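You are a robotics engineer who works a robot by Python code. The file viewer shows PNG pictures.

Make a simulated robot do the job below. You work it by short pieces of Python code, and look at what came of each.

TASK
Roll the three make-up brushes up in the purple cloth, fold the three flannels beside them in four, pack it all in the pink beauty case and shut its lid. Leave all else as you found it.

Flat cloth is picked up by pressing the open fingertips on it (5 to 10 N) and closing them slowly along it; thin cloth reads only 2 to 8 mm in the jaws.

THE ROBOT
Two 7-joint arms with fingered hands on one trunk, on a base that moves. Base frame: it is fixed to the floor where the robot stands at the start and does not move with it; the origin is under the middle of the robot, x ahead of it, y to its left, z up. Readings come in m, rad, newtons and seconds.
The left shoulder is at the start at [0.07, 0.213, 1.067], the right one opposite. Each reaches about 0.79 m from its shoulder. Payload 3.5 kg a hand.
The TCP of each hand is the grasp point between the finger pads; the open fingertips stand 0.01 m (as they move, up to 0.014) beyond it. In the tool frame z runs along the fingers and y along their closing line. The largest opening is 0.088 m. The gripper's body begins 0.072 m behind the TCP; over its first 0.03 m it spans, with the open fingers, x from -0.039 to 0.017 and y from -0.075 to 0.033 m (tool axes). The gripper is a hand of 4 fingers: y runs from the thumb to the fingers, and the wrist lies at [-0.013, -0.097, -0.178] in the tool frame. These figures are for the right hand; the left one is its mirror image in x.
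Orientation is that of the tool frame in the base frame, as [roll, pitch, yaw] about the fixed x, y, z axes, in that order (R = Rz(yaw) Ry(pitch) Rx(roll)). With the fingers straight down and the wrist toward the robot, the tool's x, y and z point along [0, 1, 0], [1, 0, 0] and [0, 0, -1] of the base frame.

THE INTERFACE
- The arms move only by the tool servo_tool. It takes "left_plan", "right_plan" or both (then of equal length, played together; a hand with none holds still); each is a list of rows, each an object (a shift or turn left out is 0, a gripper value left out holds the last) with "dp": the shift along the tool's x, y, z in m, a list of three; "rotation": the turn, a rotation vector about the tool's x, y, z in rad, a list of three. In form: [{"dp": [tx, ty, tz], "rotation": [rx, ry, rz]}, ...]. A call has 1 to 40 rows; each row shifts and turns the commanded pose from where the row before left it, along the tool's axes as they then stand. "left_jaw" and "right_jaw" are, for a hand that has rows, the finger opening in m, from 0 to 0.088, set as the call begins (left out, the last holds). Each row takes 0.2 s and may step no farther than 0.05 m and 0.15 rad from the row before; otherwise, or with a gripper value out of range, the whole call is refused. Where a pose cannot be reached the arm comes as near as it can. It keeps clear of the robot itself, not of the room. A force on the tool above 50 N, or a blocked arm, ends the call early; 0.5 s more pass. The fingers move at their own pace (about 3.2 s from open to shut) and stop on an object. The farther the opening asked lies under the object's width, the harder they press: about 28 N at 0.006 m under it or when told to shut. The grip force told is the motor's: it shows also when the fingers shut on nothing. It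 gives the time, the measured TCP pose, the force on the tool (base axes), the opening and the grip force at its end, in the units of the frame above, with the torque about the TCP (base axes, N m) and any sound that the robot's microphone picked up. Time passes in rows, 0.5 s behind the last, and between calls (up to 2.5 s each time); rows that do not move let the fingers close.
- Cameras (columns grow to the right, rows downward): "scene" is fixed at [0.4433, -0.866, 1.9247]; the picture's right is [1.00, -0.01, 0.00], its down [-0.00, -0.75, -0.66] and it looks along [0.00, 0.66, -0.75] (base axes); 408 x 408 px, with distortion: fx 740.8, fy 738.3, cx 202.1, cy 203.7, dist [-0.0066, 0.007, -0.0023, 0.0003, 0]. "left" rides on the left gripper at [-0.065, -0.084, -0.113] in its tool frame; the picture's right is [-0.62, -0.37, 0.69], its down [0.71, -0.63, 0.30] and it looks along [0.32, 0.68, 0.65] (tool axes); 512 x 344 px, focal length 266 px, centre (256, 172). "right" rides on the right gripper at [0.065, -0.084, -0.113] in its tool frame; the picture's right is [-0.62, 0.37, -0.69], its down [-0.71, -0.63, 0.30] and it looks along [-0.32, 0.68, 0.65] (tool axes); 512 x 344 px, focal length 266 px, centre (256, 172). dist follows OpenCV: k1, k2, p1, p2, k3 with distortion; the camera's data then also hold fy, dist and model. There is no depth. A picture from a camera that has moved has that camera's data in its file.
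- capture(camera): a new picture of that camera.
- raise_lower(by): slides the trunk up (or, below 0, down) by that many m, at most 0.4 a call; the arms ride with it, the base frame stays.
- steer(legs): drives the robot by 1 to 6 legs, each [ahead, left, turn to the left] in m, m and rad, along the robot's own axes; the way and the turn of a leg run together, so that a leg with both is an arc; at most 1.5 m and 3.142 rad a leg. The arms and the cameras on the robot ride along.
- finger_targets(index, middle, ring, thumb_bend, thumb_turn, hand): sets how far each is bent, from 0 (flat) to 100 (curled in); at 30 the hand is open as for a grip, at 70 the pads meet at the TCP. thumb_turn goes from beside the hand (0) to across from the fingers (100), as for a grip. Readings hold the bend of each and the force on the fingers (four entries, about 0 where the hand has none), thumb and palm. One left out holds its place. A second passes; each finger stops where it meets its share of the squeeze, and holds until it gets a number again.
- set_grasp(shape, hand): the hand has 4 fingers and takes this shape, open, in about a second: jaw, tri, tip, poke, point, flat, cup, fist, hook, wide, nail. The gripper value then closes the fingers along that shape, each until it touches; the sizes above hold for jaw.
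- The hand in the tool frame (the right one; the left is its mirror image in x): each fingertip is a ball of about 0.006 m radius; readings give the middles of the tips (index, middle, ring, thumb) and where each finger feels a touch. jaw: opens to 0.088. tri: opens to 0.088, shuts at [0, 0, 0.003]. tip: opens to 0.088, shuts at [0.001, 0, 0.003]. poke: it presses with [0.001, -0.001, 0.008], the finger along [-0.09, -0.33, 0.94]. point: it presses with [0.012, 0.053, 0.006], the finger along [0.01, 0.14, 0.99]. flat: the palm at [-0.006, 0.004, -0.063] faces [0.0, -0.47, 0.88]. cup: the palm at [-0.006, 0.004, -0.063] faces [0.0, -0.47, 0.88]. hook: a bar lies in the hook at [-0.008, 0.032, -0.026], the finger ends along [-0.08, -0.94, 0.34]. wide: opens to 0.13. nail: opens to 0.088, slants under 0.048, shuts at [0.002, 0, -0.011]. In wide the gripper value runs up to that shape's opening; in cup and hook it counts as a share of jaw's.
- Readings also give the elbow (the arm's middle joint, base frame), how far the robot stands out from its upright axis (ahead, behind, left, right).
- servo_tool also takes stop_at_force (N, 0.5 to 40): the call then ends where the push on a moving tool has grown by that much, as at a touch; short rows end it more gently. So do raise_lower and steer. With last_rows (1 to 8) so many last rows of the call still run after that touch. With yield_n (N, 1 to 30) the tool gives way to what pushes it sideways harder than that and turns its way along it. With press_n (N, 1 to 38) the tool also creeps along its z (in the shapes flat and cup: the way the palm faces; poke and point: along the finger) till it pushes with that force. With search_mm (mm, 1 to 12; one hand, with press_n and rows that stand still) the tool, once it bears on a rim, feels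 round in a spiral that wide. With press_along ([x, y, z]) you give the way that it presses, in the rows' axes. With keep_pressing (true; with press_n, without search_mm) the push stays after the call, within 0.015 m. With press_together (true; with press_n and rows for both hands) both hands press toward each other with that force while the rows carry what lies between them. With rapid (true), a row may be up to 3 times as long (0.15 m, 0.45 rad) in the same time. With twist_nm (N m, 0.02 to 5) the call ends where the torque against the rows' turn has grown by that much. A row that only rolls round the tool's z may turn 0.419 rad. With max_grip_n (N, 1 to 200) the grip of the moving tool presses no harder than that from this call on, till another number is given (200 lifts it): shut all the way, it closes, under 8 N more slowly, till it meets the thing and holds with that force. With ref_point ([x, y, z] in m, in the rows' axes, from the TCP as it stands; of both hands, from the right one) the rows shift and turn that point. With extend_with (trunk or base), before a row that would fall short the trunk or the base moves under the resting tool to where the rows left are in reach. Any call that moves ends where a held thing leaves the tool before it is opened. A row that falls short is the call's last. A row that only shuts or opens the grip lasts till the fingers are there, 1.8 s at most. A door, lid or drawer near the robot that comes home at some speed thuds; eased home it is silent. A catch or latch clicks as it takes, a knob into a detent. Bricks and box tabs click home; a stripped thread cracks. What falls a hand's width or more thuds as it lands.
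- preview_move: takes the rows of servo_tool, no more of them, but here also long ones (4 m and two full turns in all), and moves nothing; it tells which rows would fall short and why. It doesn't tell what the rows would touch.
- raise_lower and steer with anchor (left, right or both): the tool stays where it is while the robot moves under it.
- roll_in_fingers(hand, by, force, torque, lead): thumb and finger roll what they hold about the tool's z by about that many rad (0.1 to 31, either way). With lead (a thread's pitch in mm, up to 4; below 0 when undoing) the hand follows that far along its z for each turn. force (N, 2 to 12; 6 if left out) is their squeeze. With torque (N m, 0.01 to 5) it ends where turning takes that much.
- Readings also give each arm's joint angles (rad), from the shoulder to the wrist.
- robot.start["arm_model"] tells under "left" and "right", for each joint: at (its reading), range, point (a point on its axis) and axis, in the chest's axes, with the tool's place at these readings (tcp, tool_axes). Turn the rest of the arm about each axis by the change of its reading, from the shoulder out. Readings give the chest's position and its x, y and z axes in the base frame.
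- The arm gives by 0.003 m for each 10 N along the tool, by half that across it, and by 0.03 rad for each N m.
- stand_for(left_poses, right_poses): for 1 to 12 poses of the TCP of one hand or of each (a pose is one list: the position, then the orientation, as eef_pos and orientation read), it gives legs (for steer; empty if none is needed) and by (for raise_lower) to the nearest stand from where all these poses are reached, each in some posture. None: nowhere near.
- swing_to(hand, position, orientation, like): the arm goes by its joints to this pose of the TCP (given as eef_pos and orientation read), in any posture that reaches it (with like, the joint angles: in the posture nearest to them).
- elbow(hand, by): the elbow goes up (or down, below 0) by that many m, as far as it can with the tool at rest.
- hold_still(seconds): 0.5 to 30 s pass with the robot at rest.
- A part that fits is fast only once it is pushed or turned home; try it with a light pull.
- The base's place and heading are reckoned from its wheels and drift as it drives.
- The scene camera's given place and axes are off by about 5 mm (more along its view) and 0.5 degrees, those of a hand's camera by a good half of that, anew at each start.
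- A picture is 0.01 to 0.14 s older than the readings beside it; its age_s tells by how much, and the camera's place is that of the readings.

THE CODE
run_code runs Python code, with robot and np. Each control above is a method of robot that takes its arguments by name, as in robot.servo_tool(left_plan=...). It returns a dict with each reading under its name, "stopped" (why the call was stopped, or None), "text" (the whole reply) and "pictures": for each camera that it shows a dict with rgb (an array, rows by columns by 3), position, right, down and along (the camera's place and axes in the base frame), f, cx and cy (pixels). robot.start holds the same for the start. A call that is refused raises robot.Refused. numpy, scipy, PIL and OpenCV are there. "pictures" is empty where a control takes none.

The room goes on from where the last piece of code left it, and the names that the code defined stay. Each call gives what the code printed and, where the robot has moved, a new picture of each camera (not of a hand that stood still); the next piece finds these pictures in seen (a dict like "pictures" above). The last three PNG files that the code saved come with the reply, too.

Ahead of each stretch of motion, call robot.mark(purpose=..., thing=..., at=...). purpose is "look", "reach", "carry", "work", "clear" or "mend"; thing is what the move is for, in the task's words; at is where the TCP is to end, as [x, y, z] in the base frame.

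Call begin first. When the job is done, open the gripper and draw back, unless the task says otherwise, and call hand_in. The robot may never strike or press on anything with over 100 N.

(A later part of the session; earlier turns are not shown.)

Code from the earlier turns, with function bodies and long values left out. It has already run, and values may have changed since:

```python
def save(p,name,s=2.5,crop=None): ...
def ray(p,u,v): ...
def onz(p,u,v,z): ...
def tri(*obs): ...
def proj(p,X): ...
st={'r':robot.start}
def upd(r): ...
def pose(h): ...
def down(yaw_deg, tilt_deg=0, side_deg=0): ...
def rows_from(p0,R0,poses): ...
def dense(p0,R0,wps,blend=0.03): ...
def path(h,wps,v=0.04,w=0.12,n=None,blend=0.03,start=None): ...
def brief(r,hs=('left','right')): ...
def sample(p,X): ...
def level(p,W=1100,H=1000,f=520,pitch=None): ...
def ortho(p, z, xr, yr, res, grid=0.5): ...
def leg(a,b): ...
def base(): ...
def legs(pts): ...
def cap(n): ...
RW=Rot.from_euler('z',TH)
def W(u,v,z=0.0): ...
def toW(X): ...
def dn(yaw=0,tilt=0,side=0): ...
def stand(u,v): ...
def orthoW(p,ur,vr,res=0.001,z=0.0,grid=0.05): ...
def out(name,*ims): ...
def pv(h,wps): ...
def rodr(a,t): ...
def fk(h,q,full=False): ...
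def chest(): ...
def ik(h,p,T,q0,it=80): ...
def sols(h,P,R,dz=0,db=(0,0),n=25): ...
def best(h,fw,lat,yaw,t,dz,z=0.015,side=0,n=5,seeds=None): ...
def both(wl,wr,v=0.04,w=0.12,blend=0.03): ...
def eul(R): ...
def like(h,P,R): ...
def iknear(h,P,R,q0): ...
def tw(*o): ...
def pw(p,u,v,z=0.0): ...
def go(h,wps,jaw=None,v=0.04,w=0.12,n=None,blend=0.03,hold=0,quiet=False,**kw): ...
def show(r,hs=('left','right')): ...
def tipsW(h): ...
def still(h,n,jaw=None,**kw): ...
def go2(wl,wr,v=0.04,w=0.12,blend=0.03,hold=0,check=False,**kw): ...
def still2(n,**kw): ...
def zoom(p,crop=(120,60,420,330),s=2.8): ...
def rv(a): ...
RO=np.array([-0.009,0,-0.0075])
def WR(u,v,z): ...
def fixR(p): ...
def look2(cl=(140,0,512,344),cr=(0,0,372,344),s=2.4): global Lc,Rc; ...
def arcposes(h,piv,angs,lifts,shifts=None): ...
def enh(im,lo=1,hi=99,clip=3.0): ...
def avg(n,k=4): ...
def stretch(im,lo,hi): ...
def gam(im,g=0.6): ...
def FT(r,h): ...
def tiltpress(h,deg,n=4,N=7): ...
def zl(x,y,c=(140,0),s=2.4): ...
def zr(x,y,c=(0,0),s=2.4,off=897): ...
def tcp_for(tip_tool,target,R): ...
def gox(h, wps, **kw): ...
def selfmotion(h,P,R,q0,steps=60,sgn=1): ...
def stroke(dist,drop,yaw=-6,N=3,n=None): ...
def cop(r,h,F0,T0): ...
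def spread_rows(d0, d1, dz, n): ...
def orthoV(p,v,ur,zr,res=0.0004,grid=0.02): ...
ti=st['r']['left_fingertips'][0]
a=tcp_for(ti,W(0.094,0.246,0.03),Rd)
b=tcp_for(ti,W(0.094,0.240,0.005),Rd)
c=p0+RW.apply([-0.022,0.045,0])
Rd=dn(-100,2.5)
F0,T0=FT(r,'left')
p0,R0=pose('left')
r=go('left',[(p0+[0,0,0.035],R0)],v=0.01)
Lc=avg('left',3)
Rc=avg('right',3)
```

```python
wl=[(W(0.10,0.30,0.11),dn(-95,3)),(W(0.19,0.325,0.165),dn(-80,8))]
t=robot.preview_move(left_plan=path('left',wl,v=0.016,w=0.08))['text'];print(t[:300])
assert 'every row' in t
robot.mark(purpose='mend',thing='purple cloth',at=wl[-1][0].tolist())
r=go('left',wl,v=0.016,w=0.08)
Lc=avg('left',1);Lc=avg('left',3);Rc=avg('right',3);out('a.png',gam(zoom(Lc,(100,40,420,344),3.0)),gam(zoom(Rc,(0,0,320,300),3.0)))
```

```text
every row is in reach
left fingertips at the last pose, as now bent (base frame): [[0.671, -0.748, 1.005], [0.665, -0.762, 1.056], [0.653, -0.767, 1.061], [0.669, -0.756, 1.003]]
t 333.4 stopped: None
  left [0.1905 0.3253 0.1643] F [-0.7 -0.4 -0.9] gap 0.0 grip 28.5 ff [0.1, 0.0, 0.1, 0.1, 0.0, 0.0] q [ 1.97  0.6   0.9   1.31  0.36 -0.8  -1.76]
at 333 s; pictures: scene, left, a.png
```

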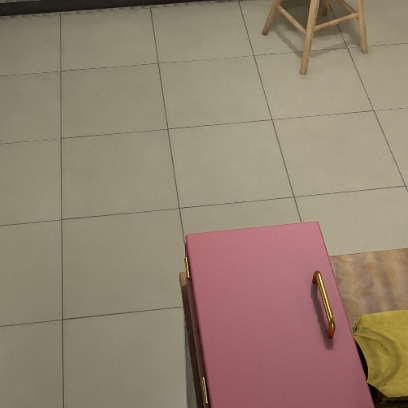

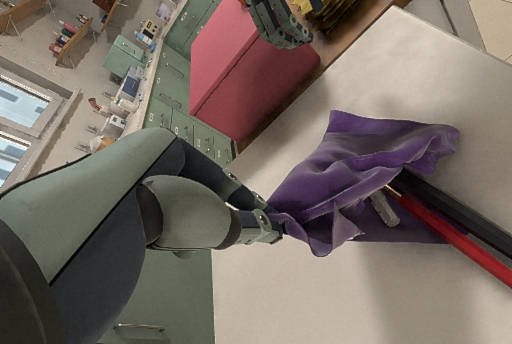

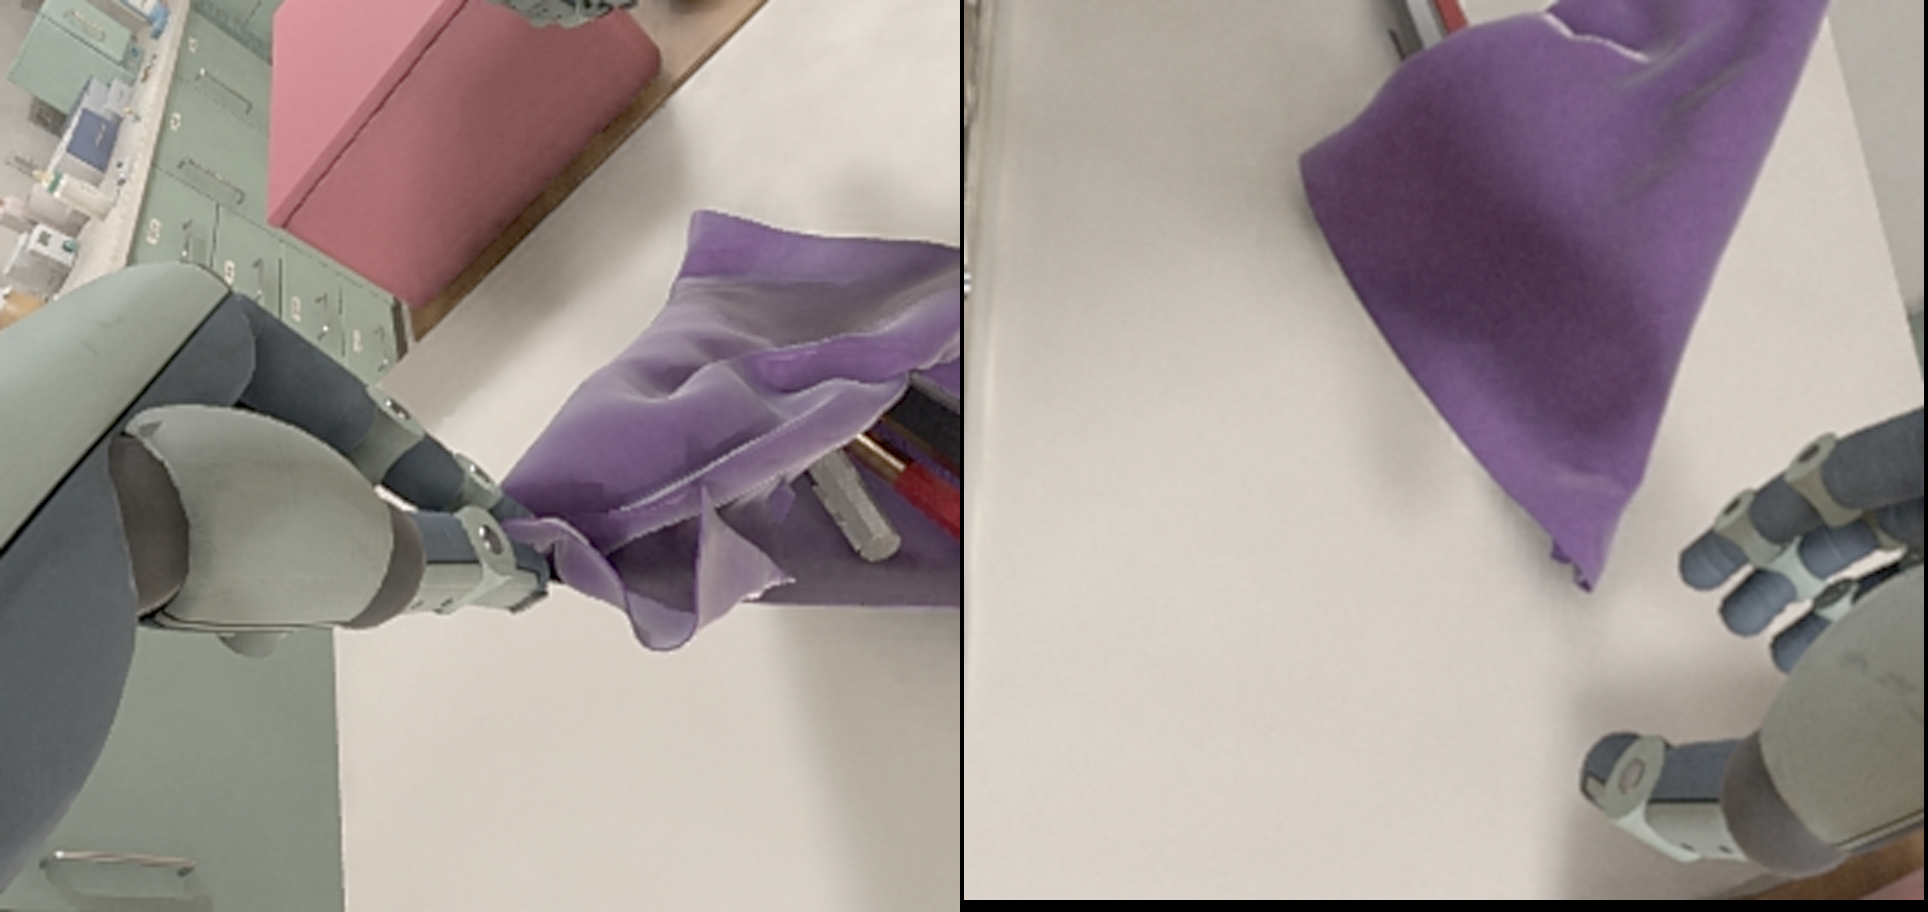

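```python
Lc=avg('left',8);Rc=avg('right',6)
out('a.png',gam(zoom(Lc,(300,90,512,290),4.6),0.5),gam(zoom(Rc,(90,0,290,210),4.4),0.5))
print(pw(Rc,113,52,0.005),pw(Lc,459,131,0.005),tw((Rc,113,52),(Lc,459,131)),tw((Rc,209,196),(Lc,332,111)))
```

```text
[0.0728 0.2502 0.005 ] [0.0739 0.2423 0.005 ] (array([0.0729, 0.2458, 0.0095]), [0.0017, 0.0017]) (array([0.1542, 0.1099, 0.0137]), [0.0021, 0.0021])
at 333 s; pictures: a.png
```

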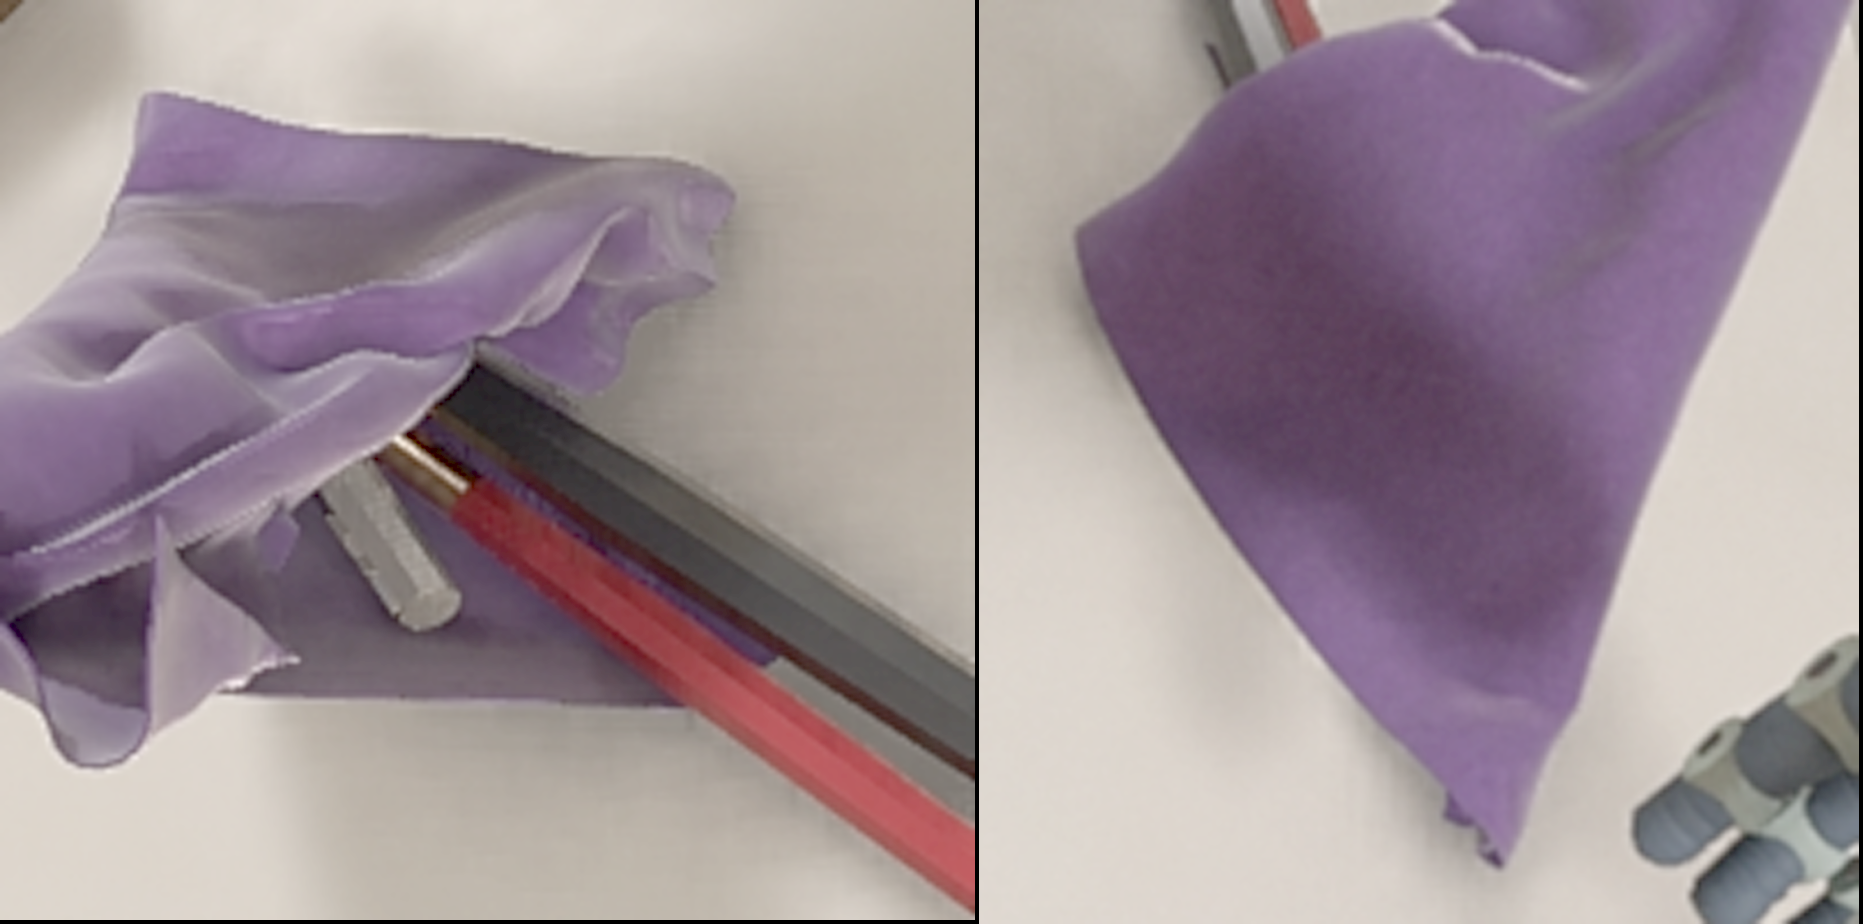

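```python
robot.mark(purpose='mend',thing='purple cloth',at=WR(0.086,0.238,0.01).tolist())
r=upd(robot.set_grasp(shape='tip',hand='right'))
wr=[(WR(0.075,0.16,0.08),dn(30,2)),(WR(0.083,0.236,0.04),dn(15,2))]
t=robot.preview_move(right_plan=path('right',wr+[(WR(0.083,0.236,0.008),dn(15,2))],v=0.025,w=0.08))['text'];print(t[:300])
assert 'every row' in t
r=go('right',wr,jaw=0.03,v=0.022,w=0.08,hold=2)
print(tipsW('right')-RO,st['r']['right_fingertips'])
Lc=avg('left',4);Rc=avg('right',4)
out('a.png',gam(zoom(Lc,(300,60,512,260),4.6),0.5),gam(zoom(Rc,(100,100,330,330),4.0),0.5))
out('b.png',gam(orthoW(Lc,(0.02,0.20),(0.12,0.36),0.0003,0.008,0.02)),gam(orthoW(Rc,(0.02,0.20),(0.12,0.36),0.0003,0.008,0.02)))
```

```text
every row is in reach
right fingertips at the last pose, as now bent (base frame): [[0.728, -0.667, 0.843], [0.775, -0.64, 0.88], [0.773, -0.626, 0.887], [0.82, -0.629, 0.841]]
t 337.7 stopped: None
  right [0.0738 0.2355 0.0321] F [0.2 0.2 0.2] gap 0.03 grip 0.1 ff [0.0, 0.1, 0.0, 0.0, 0.0, 0.1] q [ 1.82 -0.    1.02  1.85  0.96  0.58 -0.02]
[[0.1028 0.2411 0.0372]
 [0.0802 0.227  0.0778]
 [0.0807 0.2131 0.0869]
 [0.0616 0.2297 0.0358]] [[0.0002, 0.0207, 0.0031], [-0.0075, -0.0034, -0.0383], [-0.0211, -0.0062, -0.0475], [-0.0001, -0.0221, 0.0031]]
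at 338 s; pictures: scene, right, a.png, b.png
```

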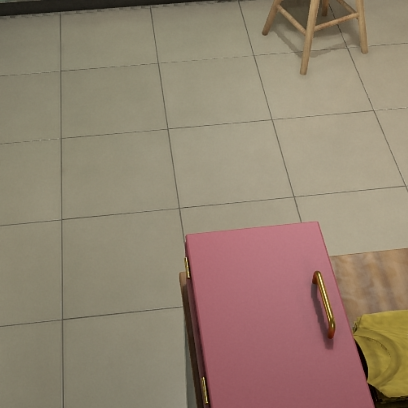

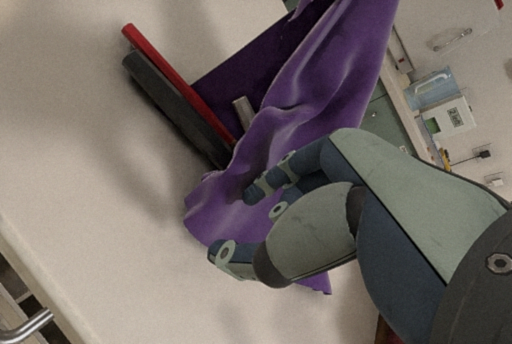

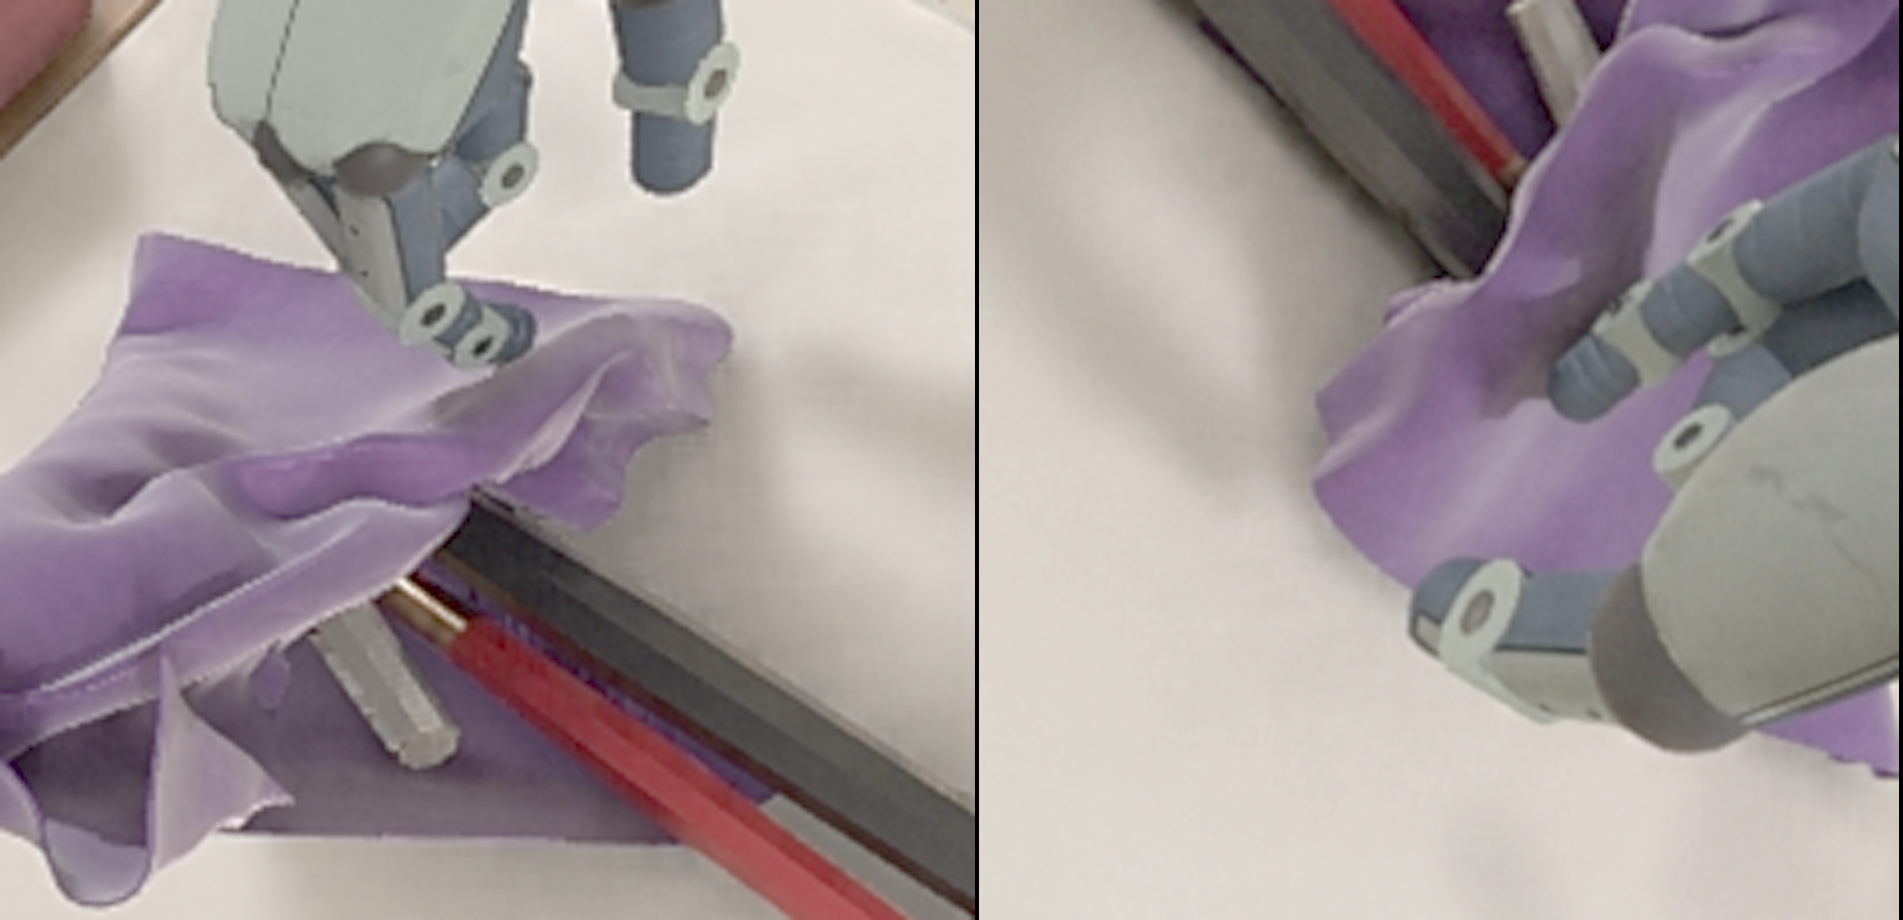

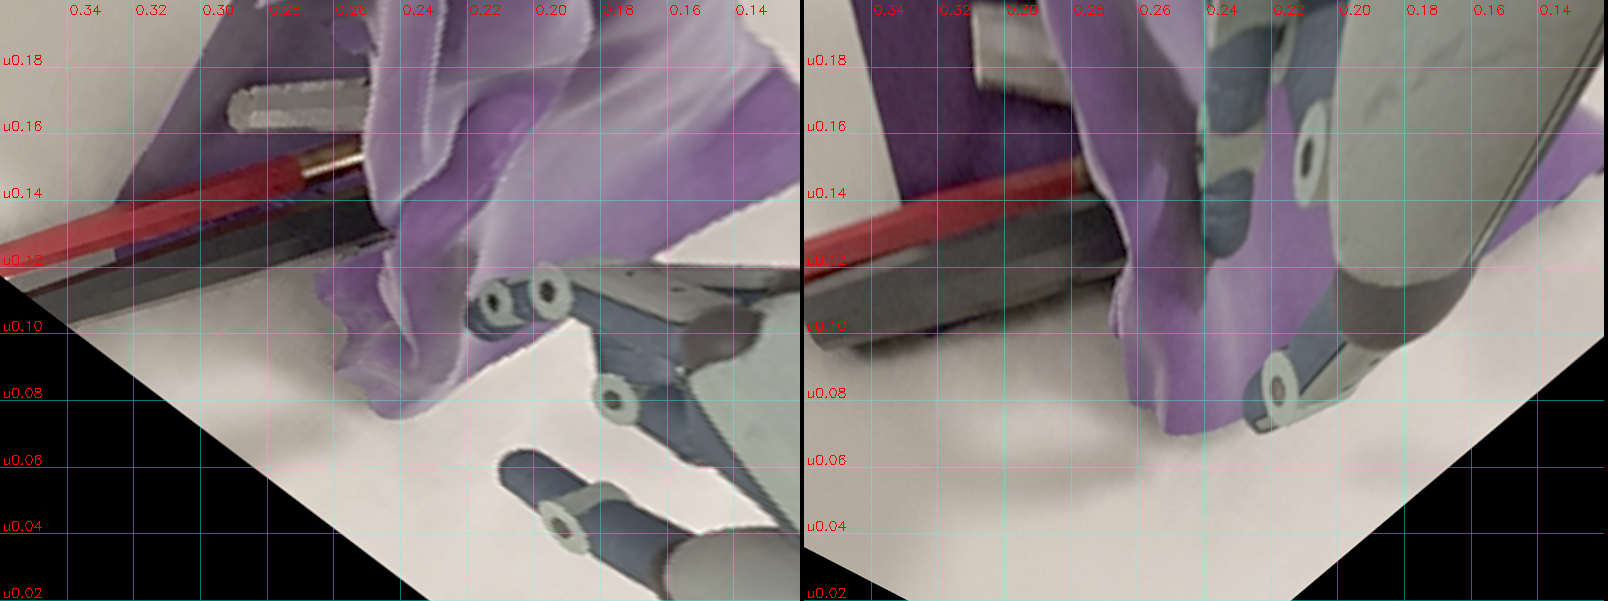

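```python
F0,T0=FT(st['r'],'right')
r=go('right',[(WR(0.085,0.245,0.025),dn(12,2)),(WR(0.085,0.245,0.006),dn(12,2))],v=0.005,stop_at_force=2,blend=0.005)
r=still('right',4,press_n=6)
print(tipsW('right')[[0,3]]-RO,cop(r,'right',F0,T0),st['r']['right_finger forces'])
Rc=avg('right',3);Lc=avg('left',3);out('a.png',gam(zoom(Lc,(300,60,512,260),4.6),0.5),gam(zoom(Rc,(100,100,330,330),4.0),0.5))
```

```text
t 340.1 stopped: stopped in row 9 (right hand): the force on the tool changed by as much as was asked; the commanded pose now lies on the row's line, as far along as the tool got
  right [0.0764 0.2454 0.0025] F [0.1 0.3 0.1] gap 0.0302 grip 0.0 ff [0.0, 0.1, 0.0, 0.0, 0.1, 0.0] q [ 1.75 -0.08  0.98  1.75  0.96  0.61  0.02]
t 341.1 stopped: None
  right [0.0761 0.2456 0.0022] F [-0.4 -0.3  6.1] gap 0.0305 grip 0.1 ff [0.1, 0.0, 0.0, 0.1, 5.7, 0.0] q [ 1.74 -0.08  0.98  1.74  0.96  0.61  0.01]
[[0.1054 0.2502 0.0073]
 [0.0641 0.2401 0.0065]] (array([-0.7, -0.5,  5.9]), -0.0215, -0.0015) [0.1, 0.0, 0.0, 0.1, 5.7, 0.0]
at 341 s; pictures: scene, right, a.png
```

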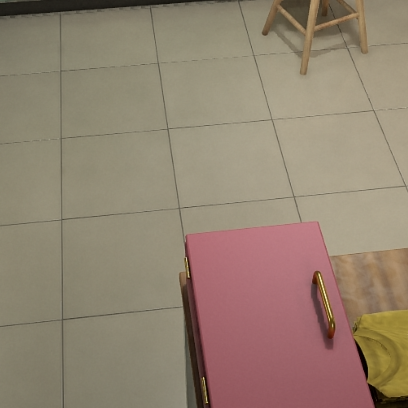

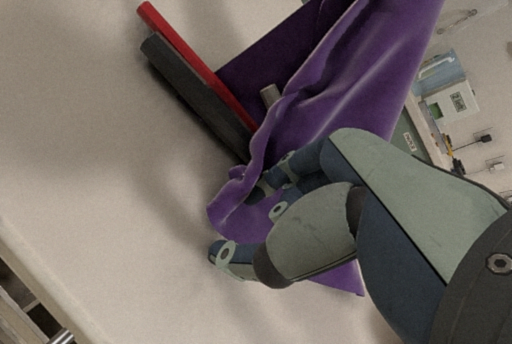

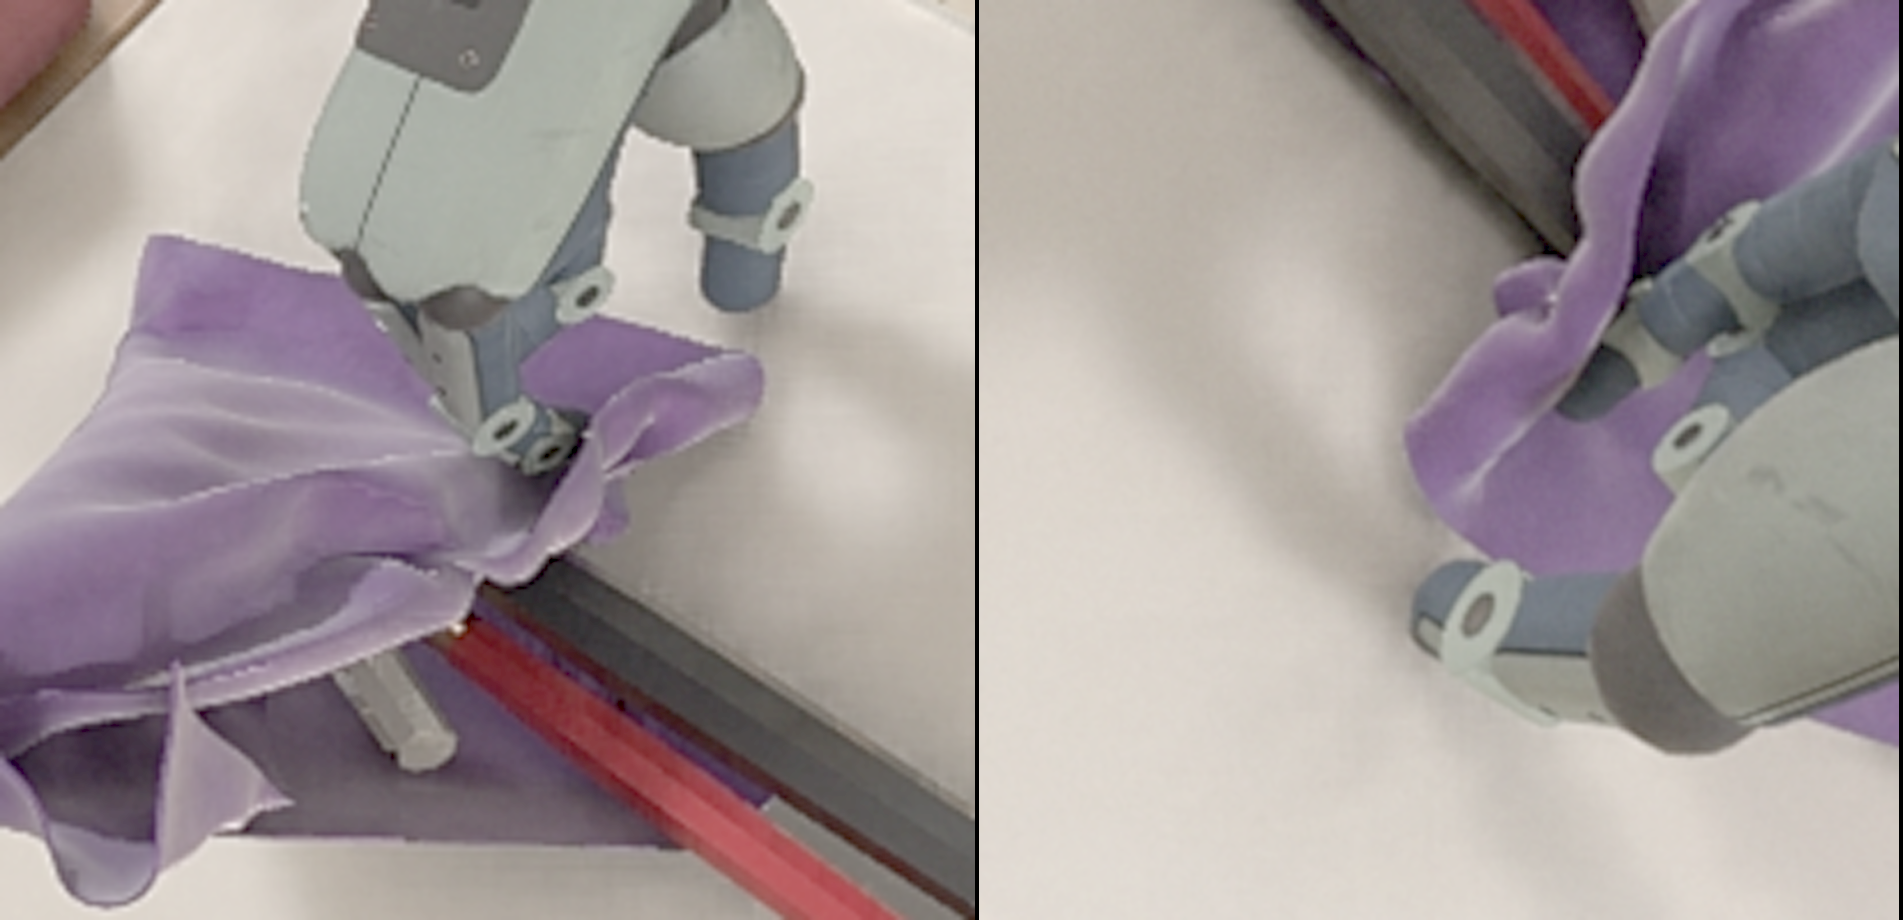

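```python
r=tiltpress('right',-2.0,2,5)
print(cop(r,'right',F0,T0),st['r']['right_finger forces'])
r=still('right',8,jaw=0.0,press_n=5)
p0,R0=pose('right')
r=go('right',[(p0+RW.apply([0,-0.01,0])+[0,0,0.04],R0)],v=0.01)
Rc=avg('right',3);Lc=avg('left',3);out('a.png',gam(zoom(Lc,(280,20,512,260),4.0),0.5),gam(zoom(Rc,(100,100,330,330),4.0),0.5))
```

```text
t 341.8 stopped: None
  right [0.0768 0.2456 0.0014] F [0.  0.2 4.1] gap 0.0316 grip 0.1 ff [0.0, 0.0, 0.0, 0.0, 2.1, 0.0] q [ 1.74 -0.08  0.99  1.73  0.95  0.56 -0.01]
(array([-0.2,  0. ,  3.9]), -0.0059, -0.0096) [0.0, 0.0, 0.0, 0.0, 2.1, 0.0]
t 345.4 stopped: None
  right [ 0.0759  0.2452 -0.0016] F [0.2 0.2 0.2] gap 0.0 grip 27.8 ff [0.0, 0.0, 0.0, 0.1, 0.0, 0.1] q [ 1.74 -0.08  0.98  1.73  0.95  0.57 -0.  ]
t 347.1 stopped: None
  right [0.0763 0.2351 0.0386] F [0.4 0.1 0. ] gap 0.0 grip 2.9 ff [0.0, 0.0, 0.0, 0.1, 0.0, 0.0] q [ 1.84 -0.02  1.03  1.82  1.    0.52  0.03]
at 348 s; pictures: scene, right, a.png
```

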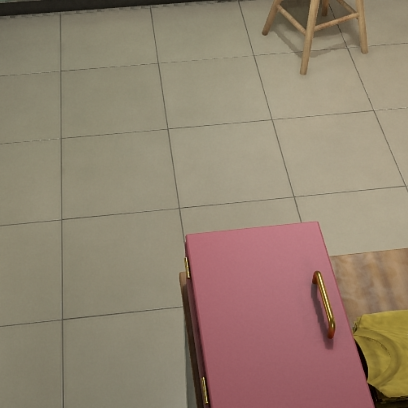

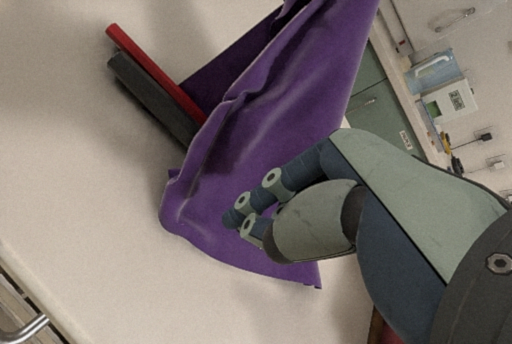

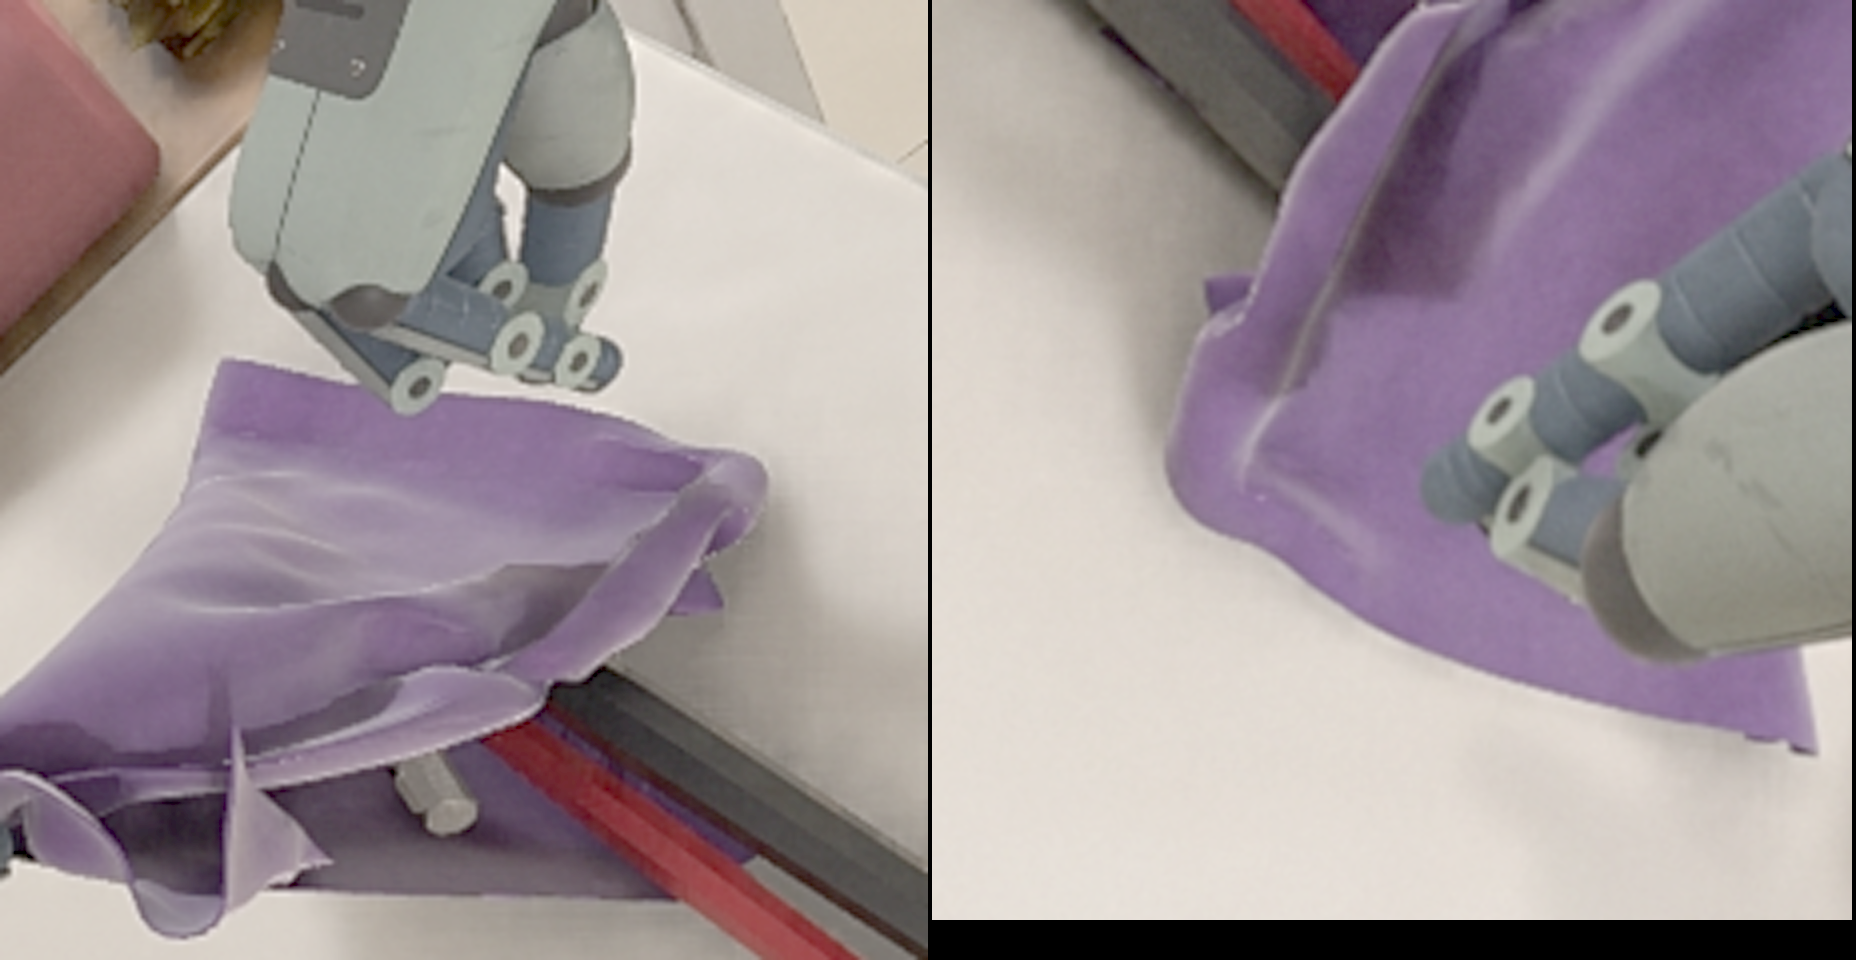

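```python
out('b.png',gam(orthoW(Lc,(0.02,0.20),(0.12,0.36),0.0003,0.008,0.02)),gam(orthoW(Rc,(0.02,0.20),(0.12,0.36),0.0003,0.008,0.02)))
fL=lambda x,y:(Lc,280+x/4,20+y/4);fR=lambda x,y:(Rc,100+(x-932)/4,100+y/4)
print(tw(fL(722,606),fR(1206,282)),tw(fL(766,480),fR(1172,480)),tw(fL(222,360),fR(1815,752)))
print(st['r']['right_fingertips'],st['r']['left_fingertips'])
```

```text
(array([0.0948, 0.2795, 0.0034]), [0.0029, 0.0029]) (array([ 0.0711,  0.2567, -0.0007]), [0.0023, 0.0023]) (array([0.1513, 0.1144, 0.0107]), [0.0037, 0.0037])
[[0.0036, -0.004, 0.0013], [-0.0076, -0.0031, -0.043], [-0.0202, -0.006, -0.0496], [-0.005, 0.0017, -0.0009]] [[-0.0025, 0.0018, 0.0034], [0.0076, -0.0024, -0.0489], [0.0209, -0.0034, -0.0546], [0.001, -0.0054, 0.0043]]
at 348 s; pictures: b.png
```

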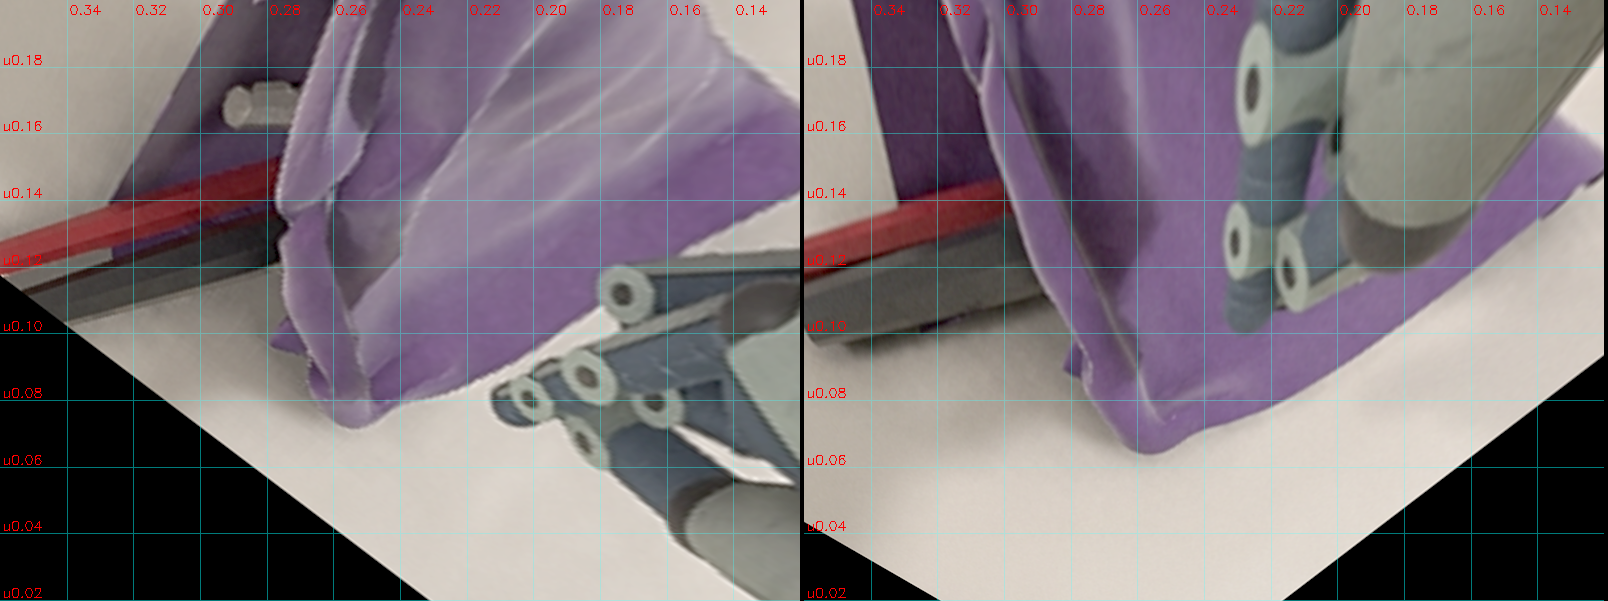

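```python
wr=[(WR(0.08,0.245,0.055),dn(50,0)),(WR(0.085,0.256,0.04),dn(95,0))]
wl=[(W(0.185,0.33,0.15),dn(-80,8))]
pl=both(wl,wr+[(WR(0.085,0.256,0.008),dn(95,0))],v=0.02,w=0.14)
t=robot.preview_move(**pl)['text'];print(t[:500])
for y in (60,75,95):
    s=sols('right',WR(0.085,0.256,0.008),dn(y,0));print(y,[(round(a,2),b.round(2)) for a,b,c in s[:2]])
```

```text
every row is in reach
left fingertips at the last pose, as now bent (base frame): [[0.677, -0.751, 0.99], [0.671, -0.764, 1.041], [0.658, -0.77, 1.047], [0.675, -0.758, 0.988]]
right fingertips at the last pose, as now bent (base frame): [[0.778, -0.665, 0.841], [0.765, -0.667, 0.886], [0.752, -0.668, 0.892], [0.769, -0.671, 0.844]]
60 [(np.float64(0.72), array([ 1.35,  0.33,  1.46,  1.65,  0.74,  0.34, -1.49])), (np.float64(0.55), array([ 1.75,  0.15,  0.87,  1.69,  0.3 ,  0.19, -1.13]))]
75 [(np.float64(0.71), array([ 1.44,  0.31,  1.34,  1.57,  0.66,  0.07, -1.69])), (np.float64(0.71), array([ 1.45,  0.31,  1.33,  1.57,  0.65,  0.07, -1.68]))]
95 [(np.float64(0.6), array([ 1.6 ,  0.2 ,  1.08,  1.42,  0.48, -0.32, -1.85])), (np.float64(0.57), array([ 1.64,  0.17,  0.99,  1.43,  0.38, -0.34, -1.79]))]
at 348 s; pictures: scene
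```

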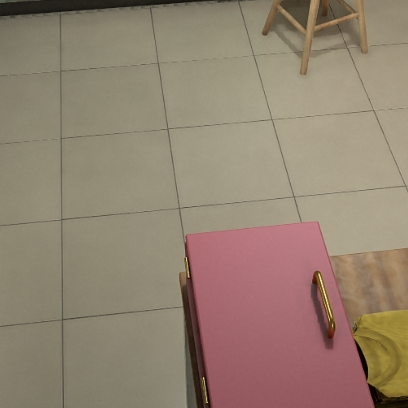

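```python
r=upd(robot.set_grasp(shape='jaw',hand='right'))
wr=[(WR(0.08,0.245,0.052),dn(50,0)),(WR(0.083,0.258,0.035),dn(90,0))]
r=go2(wl,wr,v=0.02,w=0.14,right_jaw=0.048)
F0,T0=FT(r,'right')
r=go('right',[(WR(0.083,0.258,0.005),dn(90,0))],v=0.005,stop_at_force=2.5)
r=still('right',3,press_n=6)
print(tipsW('right')-RO,cop(r,'right',F0,T0),st['r']['right_finger forces'])
Rc=avg('right',3);Lc=avg('left',3);out('a.png',gam(zoom(Lc,(280,20,512,260),4.0),0.5),gam(zoom(Rc,(100,100,330,330),4.0),0.5))
```

```text
t 352.2 stopped: None
  left [0.1847 0.3283 0.15  ] F [-0.5 -0.2 -1. ] gap 0.0 grip 27.6 ff [0.0, 0.0, 0.0, 0.0, 0.0, 0.1] q [ 1.96  0.62  0.89  1.35  0.35 -0.77 -1.77]
  right [0.0742 0.2579 0.0278] F [0.2 0.2 0.5] gap 0.0486 grip 0.1 ff [0.0, 0.0, 0.1, 0.0, 0.0, 0.0] q [ 1.82  0.13  0.82  1.56  0.18 -0.28 -1.52]
t 354.5 stopped: stopped in row 8 (right hand): the force on the tool changed by as much as was asked; the commanded pose now lies on the row's line, as far along as the tool got
  right [0.0737 0.258  0.0014] F [0.1 0.1 0.5] gap 0.0483 grip 0.0 ff [0.1, 0.2, 0.0, 0.1, 0.1, 0.0] q [ 1.76  0.11  0.79  1.51  0.15 -0.28 -1.55]
t 355.2 stopped: None
  right [0.0737 0.2584 0.0011] F [-0.4 -0.5  7.3] gap 0.0483 grip 0.0 ff [1.9, 1.5, 0.0, 0.1, 0.0, 0.0] q [ 1.76  0.1   0.79  1.5   0.15 -0.28 -1.56]
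[[0.078  0.2865 0.006 ]
 [0.0921 0.2883 0.0052]
 [0.1056 0.2894 0.0088]
 [0.0829 0.2273 0.006 ]] (array([-0.6, -0.6,  6.8]), -0.0012, -0.0034) [1.9, 1.5, 0.0, 0.1, 0.0, 0.0]
at 355 s; pictures: scene, right, left, a.png
```

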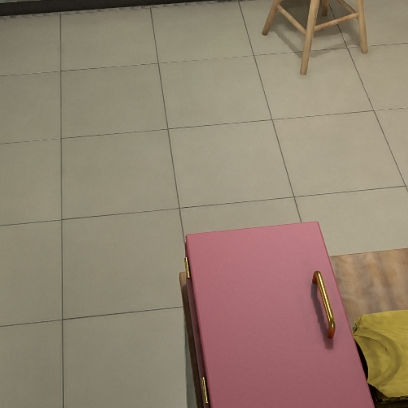

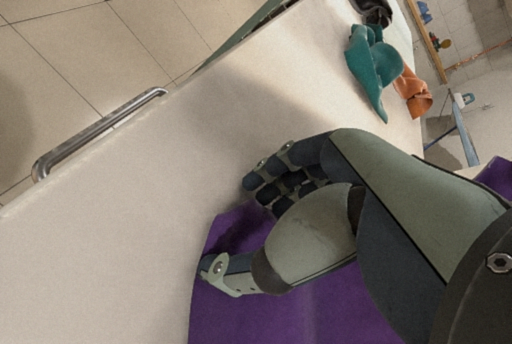

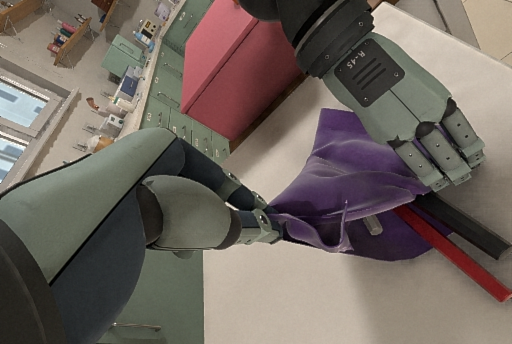

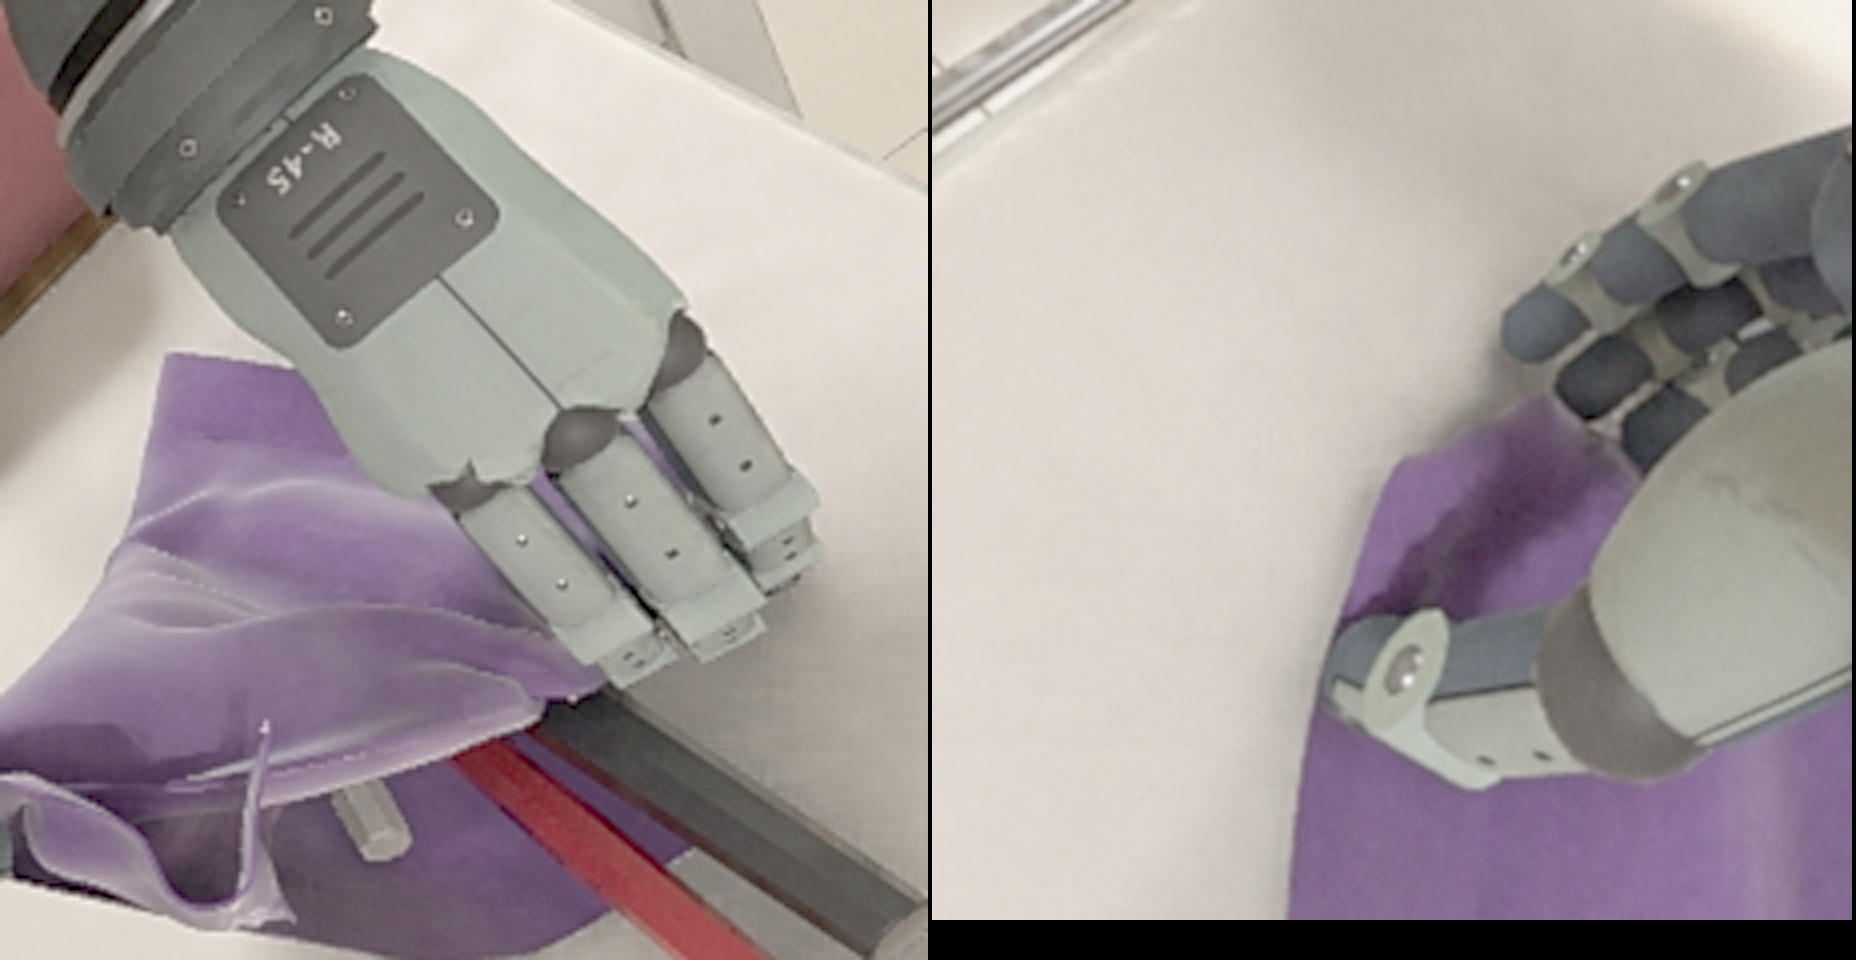

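```python
Rfar=Rc
r=still('right',7,jaw=0.016,press_n=6,max_grip_n=15)
print(st['r']['right_fingertips'],cop(r,'right',F0,T0))
Rc=avg('right',3);out('a.png',gam(zoom(Rc,(130,130,330,310),4.5),0.5))
```

```text
t 357.9 stopped: None
  right [0.0741 0.2589 0.0005] F [0.6 0.2 6.2] gap 0.0095 grip 0.7 ff [2.0, 1.3, 0.0, 0.0, 0.1, 0.1] q [ 1.76  0.1   0.78  1.5   0.14 -0.28 -1.56]
[[0.0037, 0.0051, 0.0015], [-0.0092, 0.0097, 0.0026], [-0.0232, 0.0048, 0.0005], [-0.0007, -0.0082, 0.0016]] (array([0.4, 0. , 5.7]), -0.0102, 0.0082)
at 358 s; pictures: scene, right, a.png
```

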